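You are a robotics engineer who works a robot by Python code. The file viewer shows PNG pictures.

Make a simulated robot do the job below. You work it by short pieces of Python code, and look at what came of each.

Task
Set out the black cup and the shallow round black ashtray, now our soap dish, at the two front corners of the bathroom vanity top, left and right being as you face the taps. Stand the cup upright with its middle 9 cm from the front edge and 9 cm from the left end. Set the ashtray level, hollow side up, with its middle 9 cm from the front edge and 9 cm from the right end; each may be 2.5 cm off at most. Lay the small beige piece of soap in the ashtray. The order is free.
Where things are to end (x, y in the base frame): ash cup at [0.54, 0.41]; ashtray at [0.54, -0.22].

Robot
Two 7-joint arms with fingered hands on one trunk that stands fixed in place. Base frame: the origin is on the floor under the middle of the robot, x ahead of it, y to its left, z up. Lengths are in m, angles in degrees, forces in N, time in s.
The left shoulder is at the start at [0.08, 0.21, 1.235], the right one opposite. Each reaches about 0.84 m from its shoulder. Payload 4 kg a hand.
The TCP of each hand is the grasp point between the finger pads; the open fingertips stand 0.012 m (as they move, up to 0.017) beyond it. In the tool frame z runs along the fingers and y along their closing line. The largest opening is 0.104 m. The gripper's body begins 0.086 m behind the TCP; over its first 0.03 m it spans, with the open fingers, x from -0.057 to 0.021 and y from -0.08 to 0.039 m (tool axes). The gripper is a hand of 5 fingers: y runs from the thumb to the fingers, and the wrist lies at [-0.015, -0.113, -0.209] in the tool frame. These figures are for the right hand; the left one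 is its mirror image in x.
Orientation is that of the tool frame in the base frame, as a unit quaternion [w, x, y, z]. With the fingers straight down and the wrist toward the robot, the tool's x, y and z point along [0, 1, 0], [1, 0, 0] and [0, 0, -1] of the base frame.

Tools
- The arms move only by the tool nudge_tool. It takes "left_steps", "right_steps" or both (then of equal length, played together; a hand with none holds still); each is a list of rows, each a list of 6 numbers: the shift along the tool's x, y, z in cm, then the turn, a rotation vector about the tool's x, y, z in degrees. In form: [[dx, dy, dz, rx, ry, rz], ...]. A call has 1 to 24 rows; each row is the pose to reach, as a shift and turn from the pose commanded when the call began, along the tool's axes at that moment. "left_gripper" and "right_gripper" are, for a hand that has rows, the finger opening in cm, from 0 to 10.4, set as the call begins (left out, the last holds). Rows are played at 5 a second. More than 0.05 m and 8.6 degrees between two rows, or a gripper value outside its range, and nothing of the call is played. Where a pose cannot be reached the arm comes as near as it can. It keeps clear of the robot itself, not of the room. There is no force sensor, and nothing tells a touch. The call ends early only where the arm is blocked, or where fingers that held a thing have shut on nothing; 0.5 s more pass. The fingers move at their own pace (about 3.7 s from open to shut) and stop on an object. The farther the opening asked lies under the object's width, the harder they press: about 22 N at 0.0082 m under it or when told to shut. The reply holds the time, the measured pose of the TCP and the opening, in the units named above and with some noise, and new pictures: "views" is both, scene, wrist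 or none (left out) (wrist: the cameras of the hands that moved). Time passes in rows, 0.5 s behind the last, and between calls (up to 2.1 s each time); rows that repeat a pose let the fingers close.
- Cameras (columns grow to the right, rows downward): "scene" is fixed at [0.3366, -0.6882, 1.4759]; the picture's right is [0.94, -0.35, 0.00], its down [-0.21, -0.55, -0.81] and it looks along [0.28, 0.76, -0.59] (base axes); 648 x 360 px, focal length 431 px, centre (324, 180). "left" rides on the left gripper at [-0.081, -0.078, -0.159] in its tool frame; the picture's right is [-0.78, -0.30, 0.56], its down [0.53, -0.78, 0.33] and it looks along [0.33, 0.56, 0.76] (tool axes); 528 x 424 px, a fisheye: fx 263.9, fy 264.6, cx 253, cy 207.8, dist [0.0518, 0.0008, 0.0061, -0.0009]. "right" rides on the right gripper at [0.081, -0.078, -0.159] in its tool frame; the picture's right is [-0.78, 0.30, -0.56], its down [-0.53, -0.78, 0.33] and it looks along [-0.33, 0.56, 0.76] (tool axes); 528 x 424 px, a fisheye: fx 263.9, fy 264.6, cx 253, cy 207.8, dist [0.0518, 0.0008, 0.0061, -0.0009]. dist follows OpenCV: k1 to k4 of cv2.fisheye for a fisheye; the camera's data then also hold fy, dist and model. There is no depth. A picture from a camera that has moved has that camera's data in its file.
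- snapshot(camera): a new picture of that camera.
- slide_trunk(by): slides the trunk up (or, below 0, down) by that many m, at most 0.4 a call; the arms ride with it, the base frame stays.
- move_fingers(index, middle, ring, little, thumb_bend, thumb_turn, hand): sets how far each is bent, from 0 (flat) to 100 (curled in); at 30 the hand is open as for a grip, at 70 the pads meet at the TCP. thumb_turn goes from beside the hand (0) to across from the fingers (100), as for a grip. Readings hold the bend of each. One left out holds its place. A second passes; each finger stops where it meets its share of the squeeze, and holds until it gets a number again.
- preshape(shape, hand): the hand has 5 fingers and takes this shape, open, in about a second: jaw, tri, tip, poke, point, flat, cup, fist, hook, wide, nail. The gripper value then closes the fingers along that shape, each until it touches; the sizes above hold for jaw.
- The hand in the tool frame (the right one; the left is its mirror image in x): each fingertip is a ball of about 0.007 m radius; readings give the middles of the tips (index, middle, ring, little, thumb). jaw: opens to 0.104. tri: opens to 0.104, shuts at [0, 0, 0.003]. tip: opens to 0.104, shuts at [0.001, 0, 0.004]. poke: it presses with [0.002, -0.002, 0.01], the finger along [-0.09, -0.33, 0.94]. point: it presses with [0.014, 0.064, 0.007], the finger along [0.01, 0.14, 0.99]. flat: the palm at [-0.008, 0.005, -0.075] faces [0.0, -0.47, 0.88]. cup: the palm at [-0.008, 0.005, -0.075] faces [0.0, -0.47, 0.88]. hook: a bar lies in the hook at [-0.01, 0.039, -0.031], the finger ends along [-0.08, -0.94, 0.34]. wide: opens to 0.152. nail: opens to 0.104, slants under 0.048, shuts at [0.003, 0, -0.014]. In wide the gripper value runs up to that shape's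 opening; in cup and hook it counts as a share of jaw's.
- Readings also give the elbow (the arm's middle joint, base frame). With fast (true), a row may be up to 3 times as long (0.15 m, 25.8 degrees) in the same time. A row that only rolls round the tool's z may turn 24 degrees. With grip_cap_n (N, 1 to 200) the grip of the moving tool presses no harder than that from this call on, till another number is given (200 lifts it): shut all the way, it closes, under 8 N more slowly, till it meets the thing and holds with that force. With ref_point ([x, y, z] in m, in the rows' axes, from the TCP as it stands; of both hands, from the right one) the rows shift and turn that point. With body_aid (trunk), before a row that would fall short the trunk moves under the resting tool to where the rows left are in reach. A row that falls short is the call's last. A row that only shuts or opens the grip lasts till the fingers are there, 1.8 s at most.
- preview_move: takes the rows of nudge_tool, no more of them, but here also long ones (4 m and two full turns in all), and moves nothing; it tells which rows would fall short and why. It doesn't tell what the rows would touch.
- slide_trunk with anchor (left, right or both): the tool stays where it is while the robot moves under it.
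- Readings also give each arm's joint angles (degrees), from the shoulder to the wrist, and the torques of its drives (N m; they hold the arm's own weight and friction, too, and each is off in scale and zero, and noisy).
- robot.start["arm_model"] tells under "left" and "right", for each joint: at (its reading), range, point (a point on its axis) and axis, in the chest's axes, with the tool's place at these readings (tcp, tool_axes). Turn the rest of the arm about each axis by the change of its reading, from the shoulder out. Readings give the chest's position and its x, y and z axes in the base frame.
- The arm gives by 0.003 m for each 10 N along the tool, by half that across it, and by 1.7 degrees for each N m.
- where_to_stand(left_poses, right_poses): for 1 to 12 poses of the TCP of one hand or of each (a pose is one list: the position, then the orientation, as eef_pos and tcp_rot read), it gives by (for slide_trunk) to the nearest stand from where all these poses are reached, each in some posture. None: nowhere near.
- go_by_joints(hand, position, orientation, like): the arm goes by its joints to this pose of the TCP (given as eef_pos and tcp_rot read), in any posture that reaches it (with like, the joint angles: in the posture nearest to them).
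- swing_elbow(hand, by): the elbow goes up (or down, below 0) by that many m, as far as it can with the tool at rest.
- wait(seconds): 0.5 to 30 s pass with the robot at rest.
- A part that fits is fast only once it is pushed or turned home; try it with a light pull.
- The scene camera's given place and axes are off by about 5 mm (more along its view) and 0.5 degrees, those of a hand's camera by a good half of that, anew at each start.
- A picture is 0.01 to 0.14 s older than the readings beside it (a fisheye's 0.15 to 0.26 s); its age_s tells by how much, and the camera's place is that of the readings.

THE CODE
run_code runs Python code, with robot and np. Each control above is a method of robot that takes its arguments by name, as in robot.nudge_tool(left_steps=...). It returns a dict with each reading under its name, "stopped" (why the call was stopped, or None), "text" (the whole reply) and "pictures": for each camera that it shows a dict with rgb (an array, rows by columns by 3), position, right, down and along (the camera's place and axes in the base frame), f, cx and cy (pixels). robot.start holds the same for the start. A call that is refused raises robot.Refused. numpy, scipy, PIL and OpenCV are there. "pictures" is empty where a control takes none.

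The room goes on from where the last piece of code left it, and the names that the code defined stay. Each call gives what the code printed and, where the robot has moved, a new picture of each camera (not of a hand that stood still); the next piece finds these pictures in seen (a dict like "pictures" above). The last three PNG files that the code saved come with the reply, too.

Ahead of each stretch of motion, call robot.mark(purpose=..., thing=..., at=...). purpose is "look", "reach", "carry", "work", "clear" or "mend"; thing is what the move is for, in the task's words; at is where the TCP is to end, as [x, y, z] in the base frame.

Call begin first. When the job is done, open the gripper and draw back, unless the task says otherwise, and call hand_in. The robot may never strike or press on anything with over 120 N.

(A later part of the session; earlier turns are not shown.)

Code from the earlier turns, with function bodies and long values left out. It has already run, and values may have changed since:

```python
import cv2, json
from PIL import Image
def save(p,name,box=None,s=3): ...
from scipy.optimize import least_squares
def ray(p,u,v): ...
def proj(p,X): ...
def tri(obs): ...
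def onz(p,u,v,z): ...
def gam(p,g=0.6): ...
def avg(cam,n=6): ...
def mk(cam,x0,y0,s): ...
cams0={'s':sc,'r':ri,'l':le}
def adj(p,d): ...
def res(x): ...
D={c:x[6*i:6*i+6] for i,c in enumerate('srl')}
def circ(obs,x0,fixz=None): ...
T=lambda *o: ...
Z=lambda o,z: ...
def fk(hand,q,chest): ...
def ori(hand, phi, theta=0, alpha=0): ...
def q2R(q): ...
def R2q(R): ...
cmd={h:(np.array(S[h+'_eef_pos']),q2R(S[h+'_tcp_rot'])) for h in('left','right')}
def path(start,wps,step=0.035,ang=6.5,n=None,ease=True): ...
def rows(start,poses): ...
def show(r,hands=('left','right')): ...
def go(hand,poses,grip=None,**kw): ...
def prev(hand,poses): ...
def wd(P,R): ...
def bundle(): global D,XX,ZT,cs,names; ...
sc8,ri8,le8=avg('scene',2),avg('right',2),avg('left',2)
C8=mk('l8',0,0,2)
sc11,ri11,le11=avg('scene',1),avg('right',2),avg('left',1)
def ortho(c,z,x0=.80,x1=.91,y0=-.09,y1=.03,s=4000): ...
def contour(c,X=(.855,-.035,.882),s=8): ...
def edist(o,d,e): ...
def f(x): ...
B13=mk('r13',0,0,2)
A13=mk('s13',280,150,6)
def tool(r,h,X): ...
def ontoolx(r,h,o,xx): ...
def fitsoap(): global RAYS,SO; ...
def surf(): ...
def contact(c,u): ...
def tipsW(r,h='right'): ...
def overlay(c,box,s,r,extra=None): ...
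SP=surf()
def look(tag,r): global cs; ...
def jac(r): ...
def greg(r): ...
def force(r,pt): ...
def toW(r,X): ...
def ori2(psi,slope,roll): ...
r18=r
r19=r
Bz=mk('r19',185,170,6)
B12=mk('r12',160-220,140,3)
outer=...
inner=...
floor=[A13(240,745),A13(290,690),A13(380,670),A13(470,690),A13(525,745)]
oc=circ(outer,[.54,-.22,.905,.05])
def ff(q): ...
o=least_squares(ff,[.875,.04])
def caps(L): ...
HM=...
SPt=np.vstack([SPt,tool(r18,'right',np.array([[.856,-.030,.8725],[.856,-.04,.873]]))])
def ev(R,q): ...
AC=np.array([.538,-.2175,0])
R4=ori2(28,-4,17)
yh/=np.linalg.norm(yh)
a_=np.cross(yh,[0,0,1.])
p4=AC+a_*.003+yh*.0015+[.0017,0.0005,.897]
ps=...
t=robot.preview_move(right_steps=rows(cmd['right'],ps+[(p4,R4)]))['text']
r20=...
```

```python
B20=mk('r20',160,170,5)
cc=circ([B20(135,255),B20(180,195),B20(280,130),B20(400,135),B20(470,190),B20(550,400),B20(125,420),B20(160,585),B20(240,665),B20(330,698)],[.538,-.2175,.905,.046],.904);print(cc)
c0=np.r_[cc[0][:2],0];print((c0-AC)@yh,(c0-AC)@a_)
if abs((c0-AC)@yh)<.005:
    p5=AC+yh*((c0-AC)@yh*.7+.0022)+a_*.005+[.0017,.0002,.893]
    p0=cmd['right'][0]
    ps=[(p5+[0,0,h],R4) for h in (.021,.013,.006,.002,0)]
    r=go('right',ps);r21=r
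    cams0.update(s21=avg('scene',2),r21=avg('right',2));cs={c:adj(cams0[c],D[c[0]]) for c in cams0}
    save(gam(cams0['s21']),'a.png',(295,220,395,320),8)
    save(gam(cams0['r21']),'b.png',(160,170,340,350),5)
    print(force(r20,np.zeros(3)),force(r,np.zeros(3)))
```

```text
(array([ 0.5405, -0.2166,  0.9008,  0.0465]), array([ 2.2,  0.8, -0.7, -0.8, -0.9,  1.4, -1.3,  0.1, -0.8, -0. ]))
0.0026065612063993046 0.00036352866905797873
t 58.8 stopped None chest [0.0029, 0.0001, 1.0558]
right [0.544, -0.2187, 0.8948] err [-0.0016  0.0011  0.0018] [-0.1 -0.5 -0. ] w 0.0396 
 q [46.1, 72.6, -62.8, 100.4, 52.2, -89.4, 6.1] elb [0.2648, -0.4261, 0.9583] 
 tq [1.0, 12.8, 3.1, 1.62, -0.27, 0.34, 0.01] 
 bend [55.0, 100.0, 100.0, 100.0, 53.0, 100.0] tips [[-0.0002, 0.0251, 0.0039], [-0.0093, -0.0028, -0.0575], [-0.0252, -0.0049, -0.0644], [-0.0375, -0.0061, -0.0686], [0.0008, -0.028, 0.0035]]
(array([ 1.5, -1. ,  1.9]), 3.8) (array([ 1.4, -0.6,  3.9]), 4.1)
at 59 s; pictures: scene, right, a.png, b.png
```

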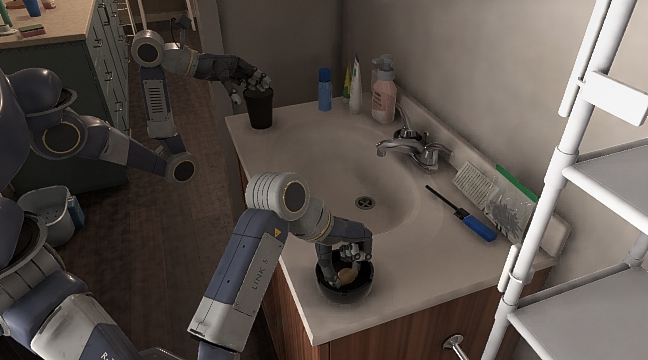

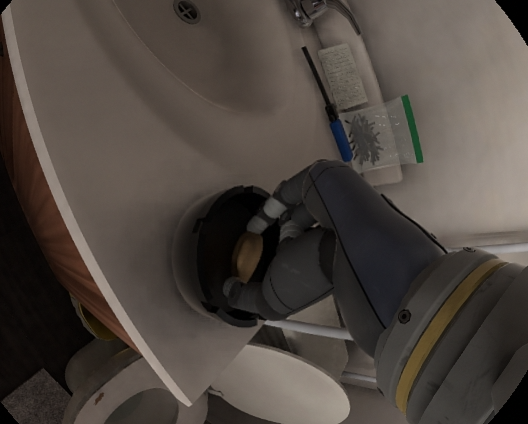

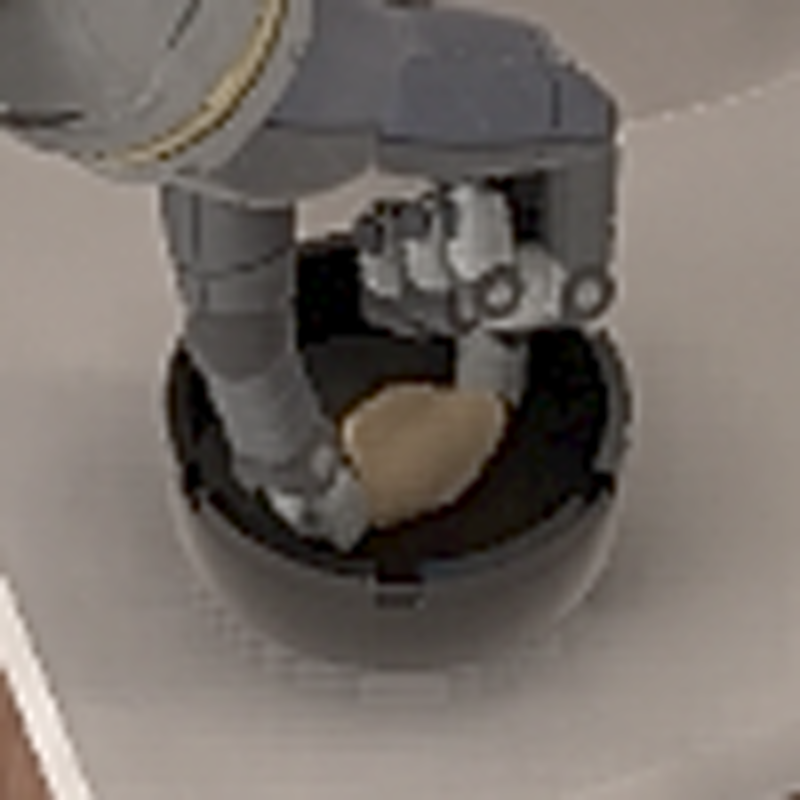

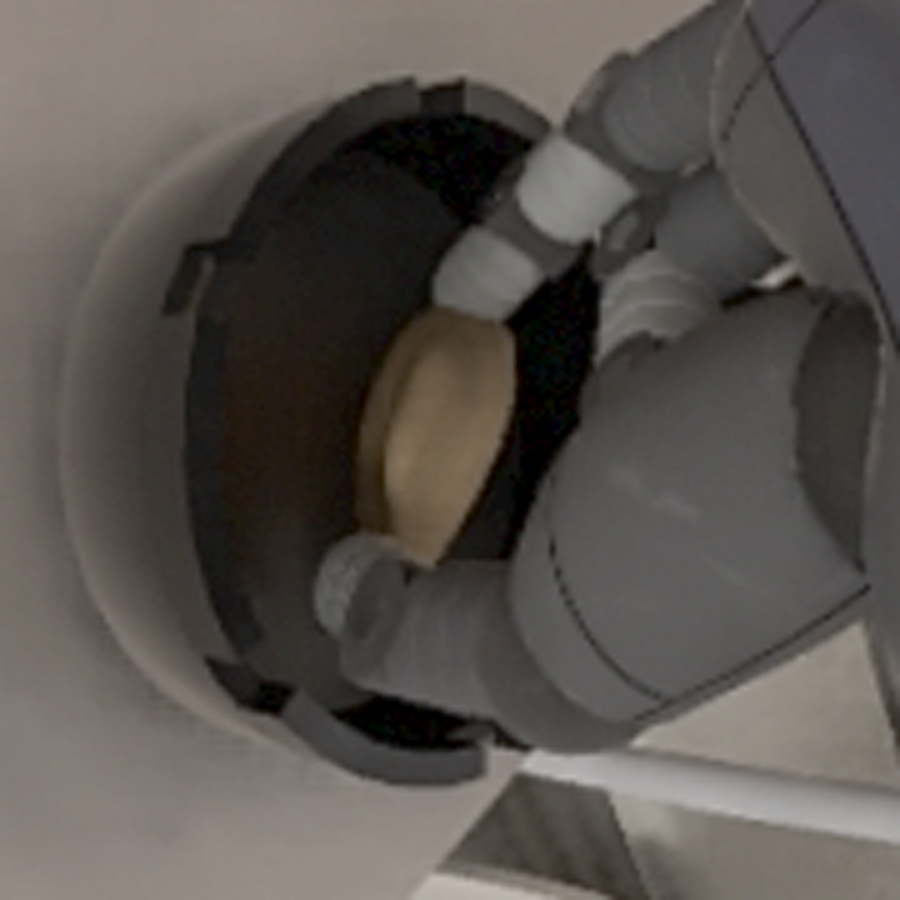

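```python
Pe=np.array([.50,-.25,1.03])
robot.mark(purpose='clear',thing='piece of soap',at=[float(v) for v in Pe])
r=go('right',[cmd['right']],5.0)
cams0.update(s22=avg('scene',2),r22=avg('right',2))
save(gam(cams0['s22']),'a.png',(295,220,395,320),8)
save(gam(cams0['r22']),'b.png',(160,170,340,350),5)
```

```text
t 60.1 stopped None chest [0.0033, -0.0001, 1.0557]
right [0.5425, -0.2202, 0.8931] err [-0.0031 -0.0004  0.0001] [-0.1 -0.3  0. ] w 0.0467 
 q [46.1, 72.5, -62.9, 100.4, 52.2, -89.4, 6.1] elb [0.2648, -0.4261, 0.9583] 
 tq [0.25, 13.77, 3.6, 2.11, -0.29, 0.58, -0.06] 
 bend [52.0, 100.0, 100.0, 100.0, 50.0, 100.0] tips [[0.0005, 0.03, 0.0035], [-0.0093, -0.0028, -0.0575], [-0.0252, -0.0049, -0.0644], [-0.0375, -0.0061, -0.0686], [0.0011, -0.0321, 0.0034]]
at 60 s; pictures: scene, right, a.png, b.png
```

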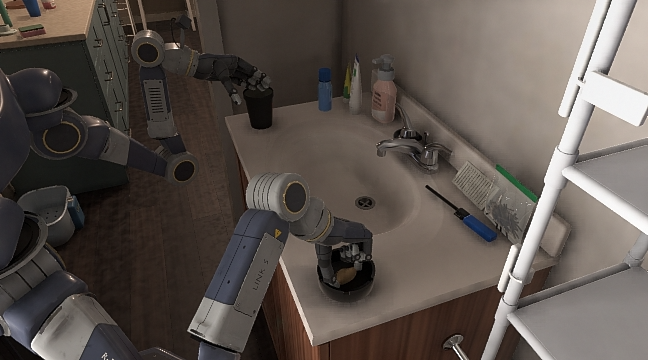

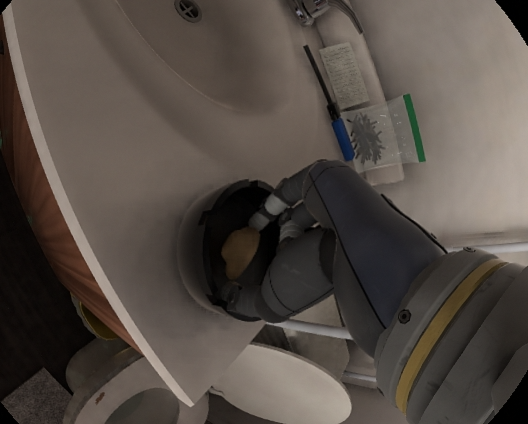

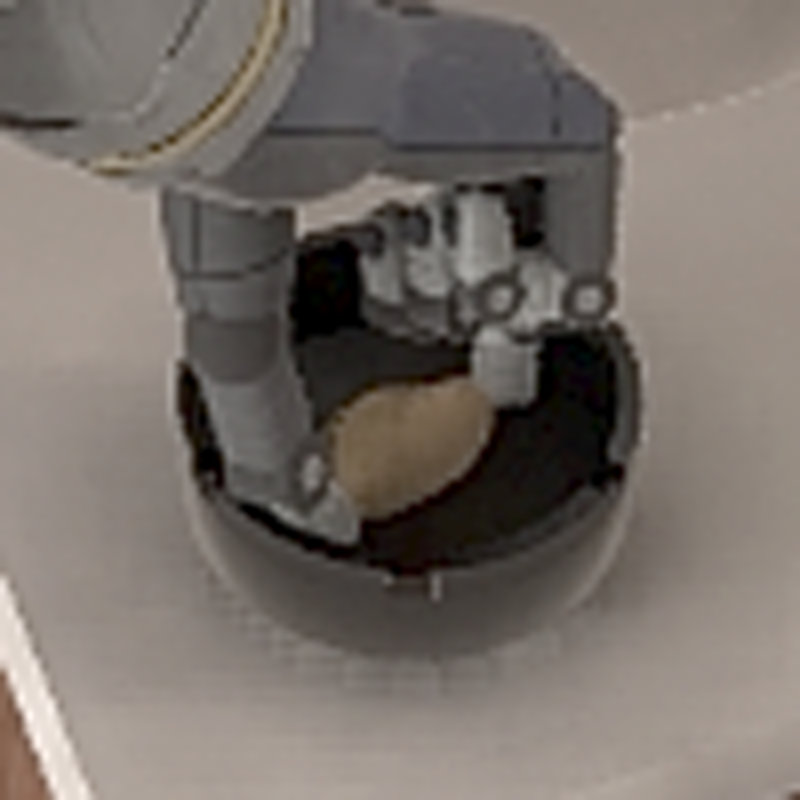

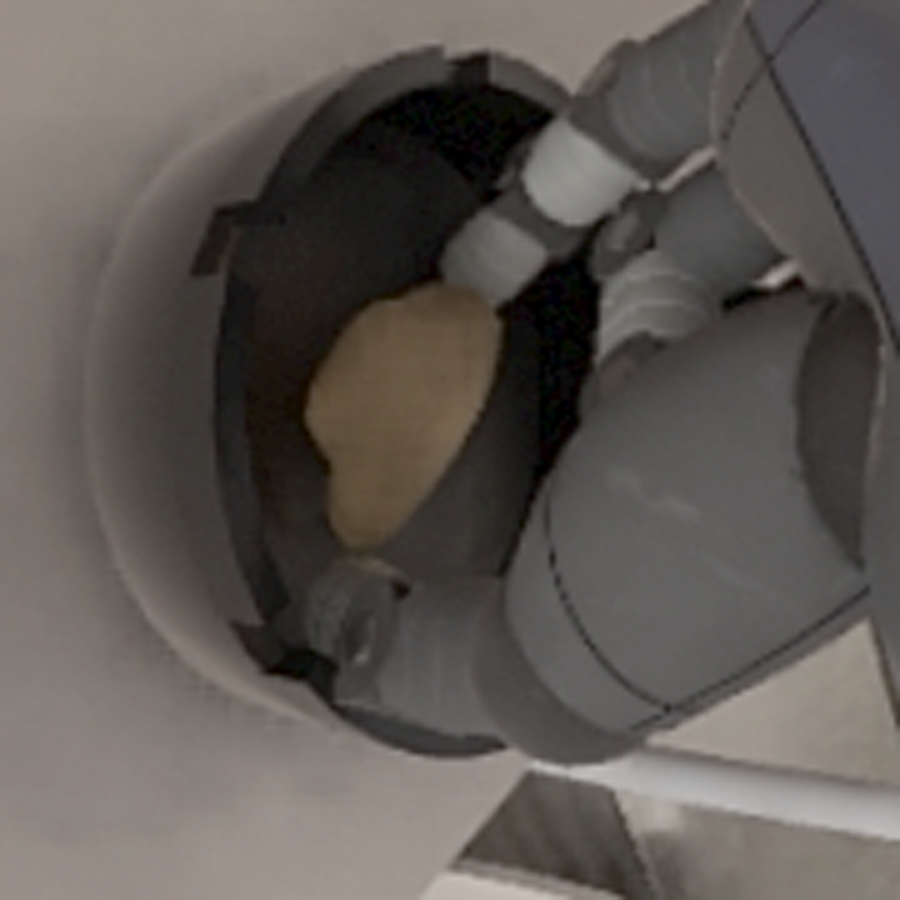

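```python
ps=[(p5+[0,0,h],R4) for h in (0,.001,.004,.009,.016)]
r=go('right',ps,4.3)
cams0.update(s23=avg('scene',2),r23=avg('right',2))
save(gam(cams0['s23']),'a.png',(295,220,395,320),8)
save(gam(cams0['r23']),'b.png',(160,170,340,350),5)
```

```text
t 61.6 stopped None chest [0.0034, -0.0, 1.0557]
right [0.5443, -0.2216, 0.9086] err [-0.0013 -0.0018 -0.0004] [-0.1 -0.3  0. ] w 0.044 
 q [45.2, 74.5, -61.0, 99.4, 53.8, -91.0, 5.8] elb [0.2714, -0.427, 0.9639] 
 tq [0.77, 13.71, 3.46, 1.98, -0.27, 0.44, 0.02] 
 bend [53.0, 93.0, 95.0, 96.0, 53.0, 100.0] tips [[0.0004, 0.0288, 0.004], [-0.009, -0.0031, -0.0473], [-0.0245, -0.0071, -0.055], [-0.0361, -0.0079, -0.0613], [-0.0004, -0.0299, 0.0033]]
at 62 s; pictures: scene, right, a.png, b.png
```

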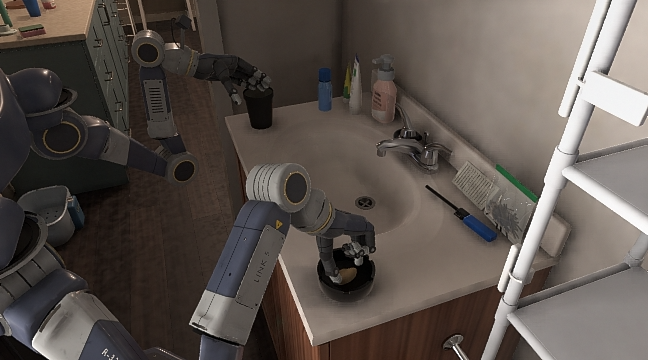

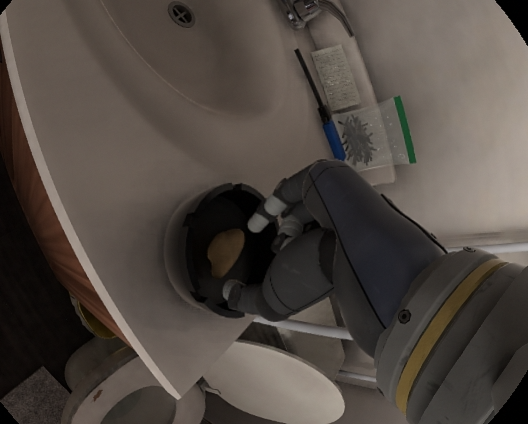

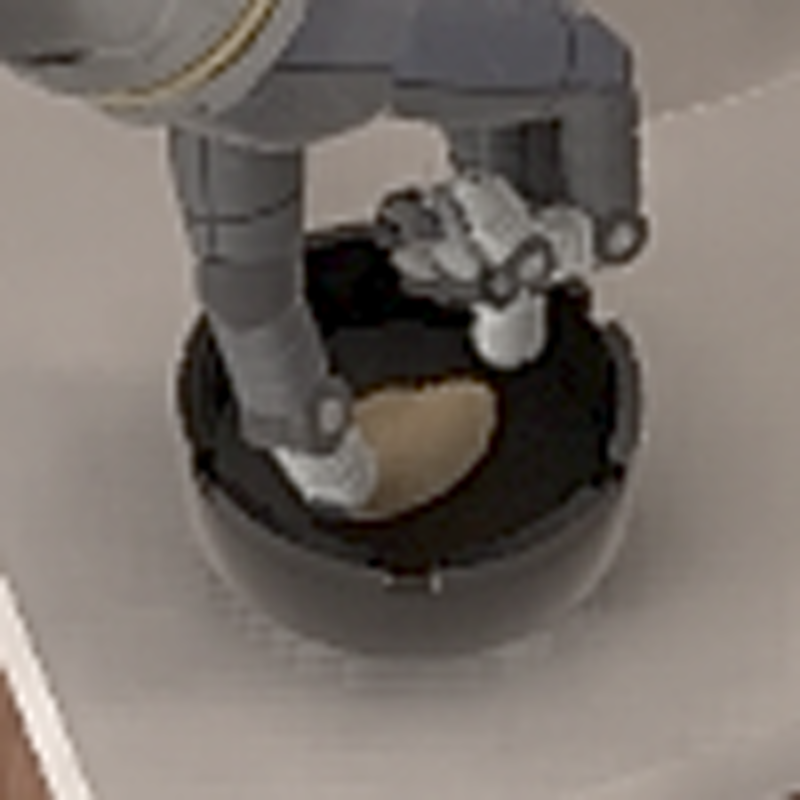

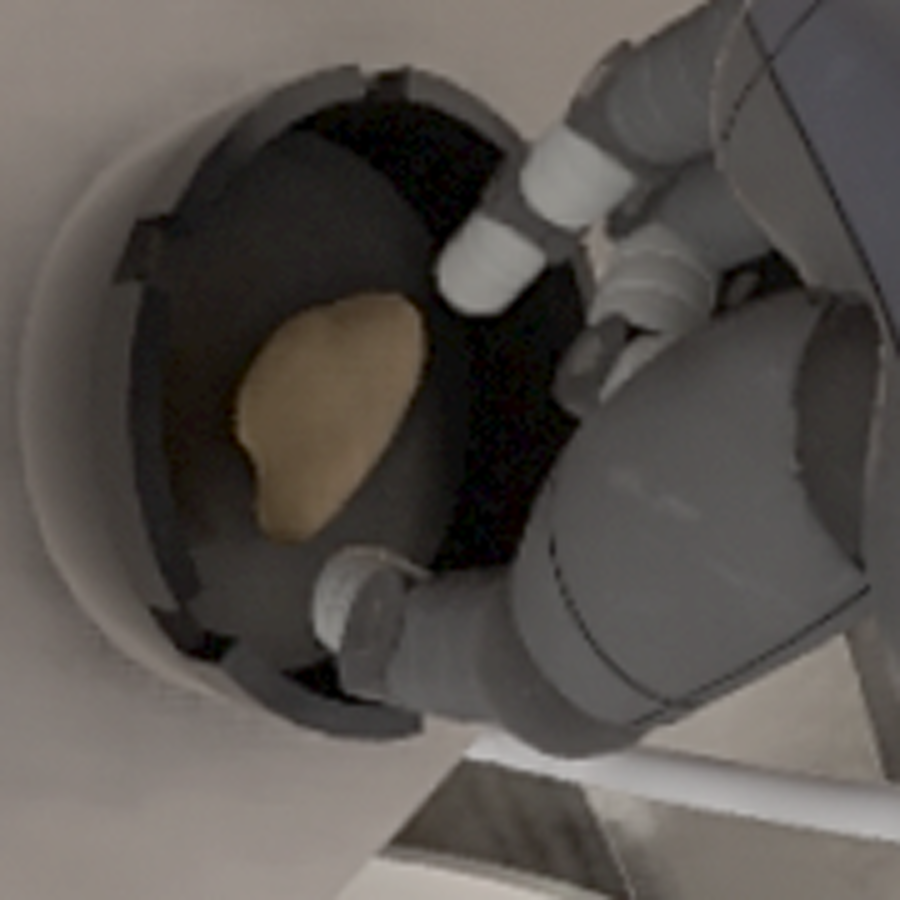

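```python
Pe=np.array([.52,-.17,1.04])
robot.mark(purpose='clear',thing='piece of soap',at=[float(v) for v in Pe])
r=go('right',[(p5+[0,0,h],R4) for h in (.03,.05)])
ps=path(cmd['right'],[(Pe,ori2(28,0,22))],step=.03)
t=robot.preview_move(right_steps=rows(cmd['right'],ps))['text'];print(t)
r=go('right',ps,10.4)
cams0.update(s24=avg('scene',3),r24=avg('right',3),l24=avg('left',3));cs={c:adj(cams0[c],D[c[0]]) for c in cams0}
def ring(c,x,y,z,rad,im,box,s,col):
    t=np.linspace(0,6.28,40)
    for u,v in (proj(cs[c],np.c_[x+rad*np.cos(t),y+rad*np.sin(t),0*t+z])-box[:2]+.5)*s-.5:cv2.circle(im,(int(u),int(v)),1,col,-1)
def pic(c,box,s):
    im=cv2.resize(gam(cams0[c])[box[1]:box[3],box[0]:box[2]],None,fx=s,fy=s,interpolation=cv2.INTER_CUBIC)
    ring(c,.54,.41,.97,.041,im,box,s,(255,0,0));ring(c,.54,.41,.869,.031,im,box,s,(255,0,0));ring(c,.54,-.22,.904,.0505,im,box,s,(255,0,0));return im
Image.fromarray(np.hstack([pic('s24',(210,60,310,160),7),pic('s24',(290,245,390,345),7)])).save('a.png')
Image.fromarray(pic('r24',(0,0,528,424),2)).save('b.png')
save(np.hstack([gam(sc11)[40:260,300:580],gam(cams0['s24'])[40:260,300:580]]),'c.png',None,3)
```

```text
t 62.4 stopped None chest [0.0033, 0.0001, 1.0557]
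right [0.544, -0.2194, 0.9421] err [-0.0016  0.0004 -0.0009] [-0.1 -0.3  0. ] w 0.044 
 q [43.4, 78.9, -57.0, 97.7, 57.1, -94.7, 5.7] elb [0.2796, -0.4187, 0.9866] 
 tq [0.51, 13.54, 3.69, 1.04, -0.37, 0.45, 0.0] 
 bend [53.0, 93.0, 95.0, 96.0, 53.0, 100.0] tips [[0.0004, 0.0288, 0.004], [-0.009, -0.0031, -0.0473], [-0.0245, -0.0071, -0.055], [-0.0361, -0.0079, -0.0613], [-0.0004, -0.0299, 0.0033]]
every row is in reach
right fingertips at the last pose, as now bent (base frame): [[0.544, -0.158, 1.036], [0.51, -0.163, 1.087], [0.512, -0.175, 1.1], [0.514, -0.183, 1.111], [0.492, -0.185, 1.037]]
t 64.1 stopped None chest [0.0017, 0.0013, 1.0571]
right [0.5183, -0.1701, 1.0403] err [-0.0017 -0.0001  0.0003] [-0.1 -0.  -0.2] w 0.0934 
 q [37.0, 95.2, -53.2, 99.3, 63.9, -101.9, 16.3] elb [0.309, -0.3978, 1.0739] 
 tq [0.51, 12.62, 3.45, -0.54, -0.54, 0.39, -0.06] 
 bend [31.0, 93.0, 95.0, 96.0, 34.0, 97.0] tips [[0.0002, 0.0585, 0.0023], [-0.009, -0.0031, -0.0473], [-0.0245, -0.0071, -0.055], [-0.0361, -0.0079, -0.0613], [0.0005, -0.0597, 0.001]]
at 65 s; pictures: scene, right, a.png, b.png, c.png
```

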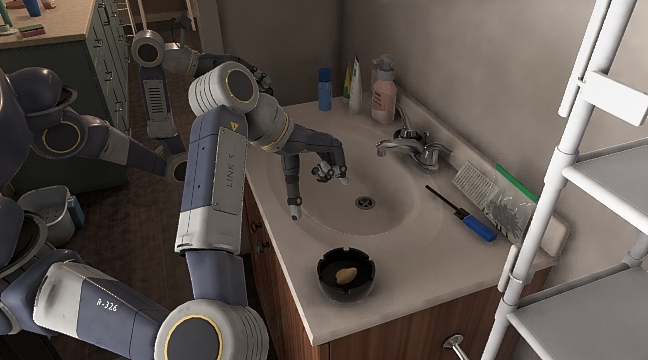

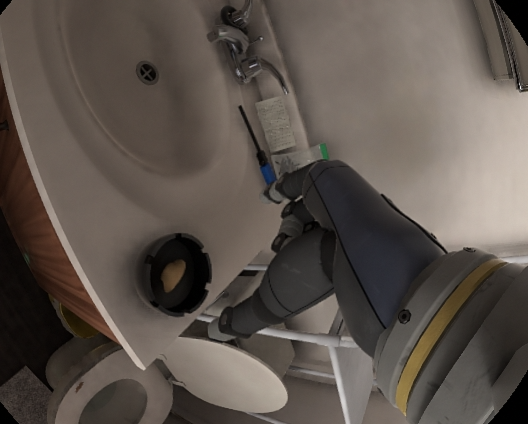

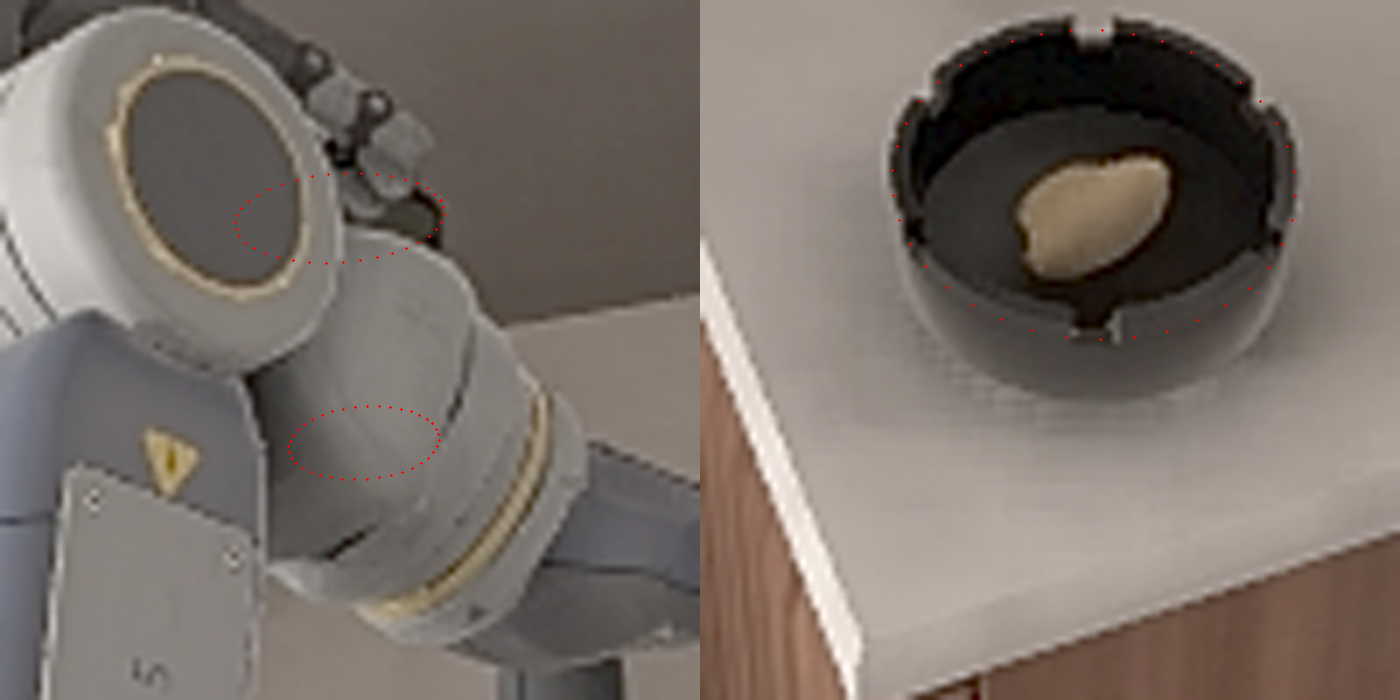

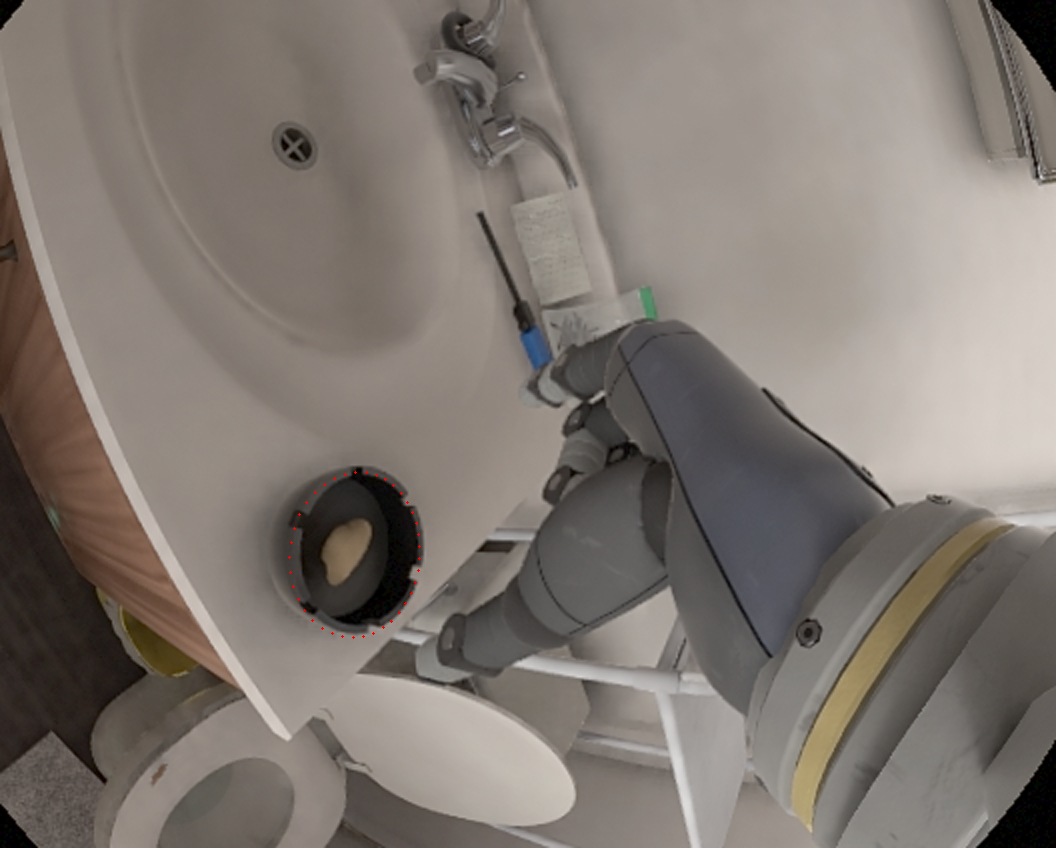

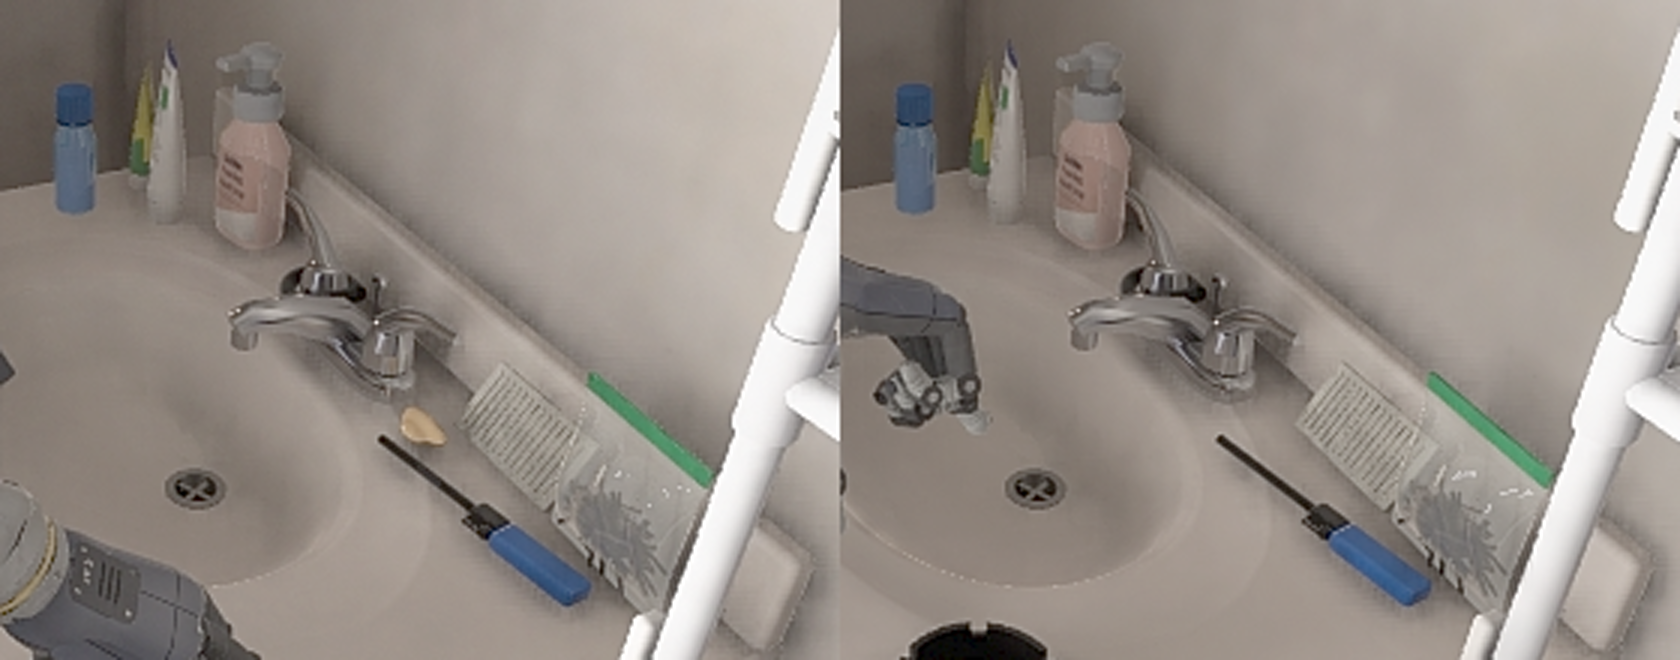

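```python
Image.fromarray(np.hstack([pic('s23',(210,60,310,160),7),pic('l24',(60,140,160,240),7)])).save('a.png')
print('left corner',Z(('s23',225,117.5),.869),'right corner',Z(('s24',313,335.5),.869))
print('cup rim',circ([C8(184,385),C8(205,348),C8(245,335),C8(280,337),C8(190,412)],[.54,.41,.97,.041],.971))
print('cup change in left camera',np.abs(cams0['l24']['rgb'][160:215,85:145].astype(float)-le8['rgb'][160:215,85:145]).mean())
A24=mk('s24',190,245,7)
print('ashtray',circ([A24(886,160),A24(970,42),A24(1150,20),A24(1298,160),A24(1210,292),A24(990,297)],[.54,-.22,.9,.05],.905))
```

```text
left corner [0.4462 0.4803 0.869 ] right corner [ 0.4503 -0.3002  0.869 ]
cup rim (array([0.5383, 0.4097, 2.1542, 0.04  ]), array([-0.5,  0.8, -0.7,  0.3,  0.2]))
cup change in left camera 1.3472727272727272
ashtray (array([ 0.5417, -0.2149,  0.9   ,  0.0511]), array([ 0.8, -0.7, -0.1,  0.8, -0.8, -0. ]))
at 65 s; pictures: a.png
```

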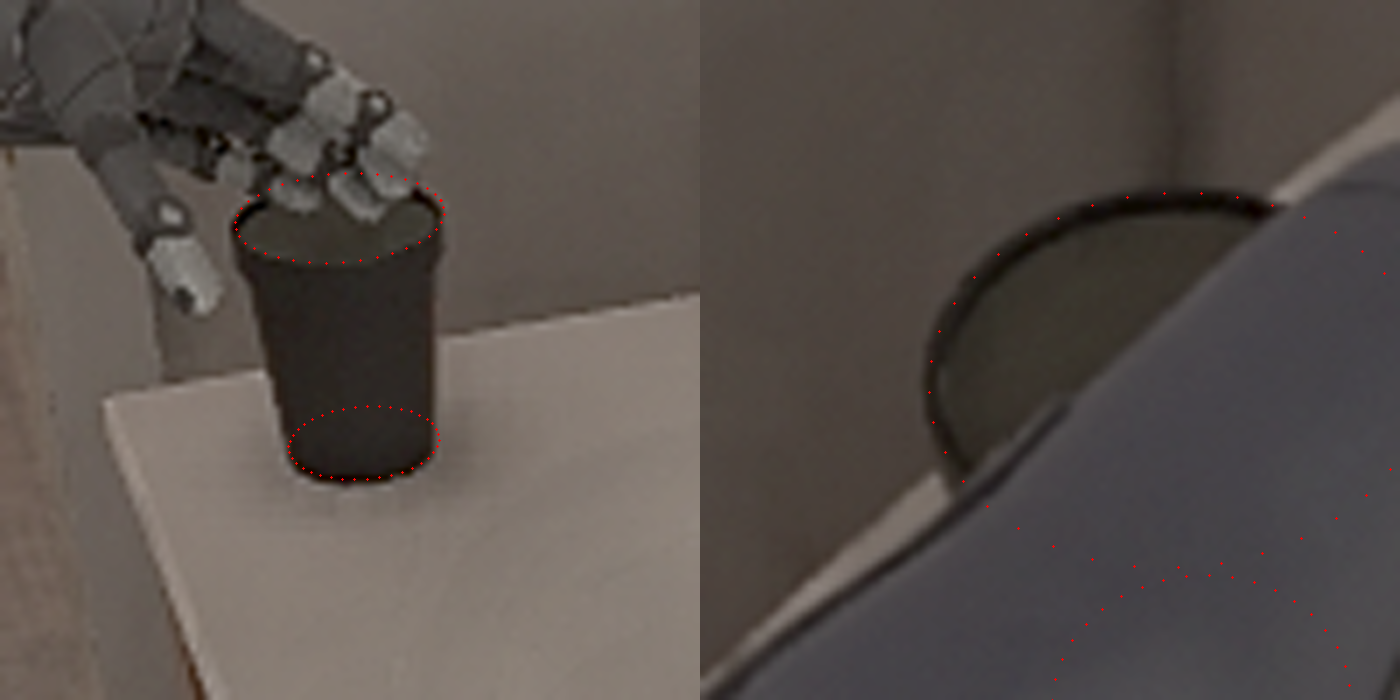

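Request:
hand_in()

```text
Handed in.
```

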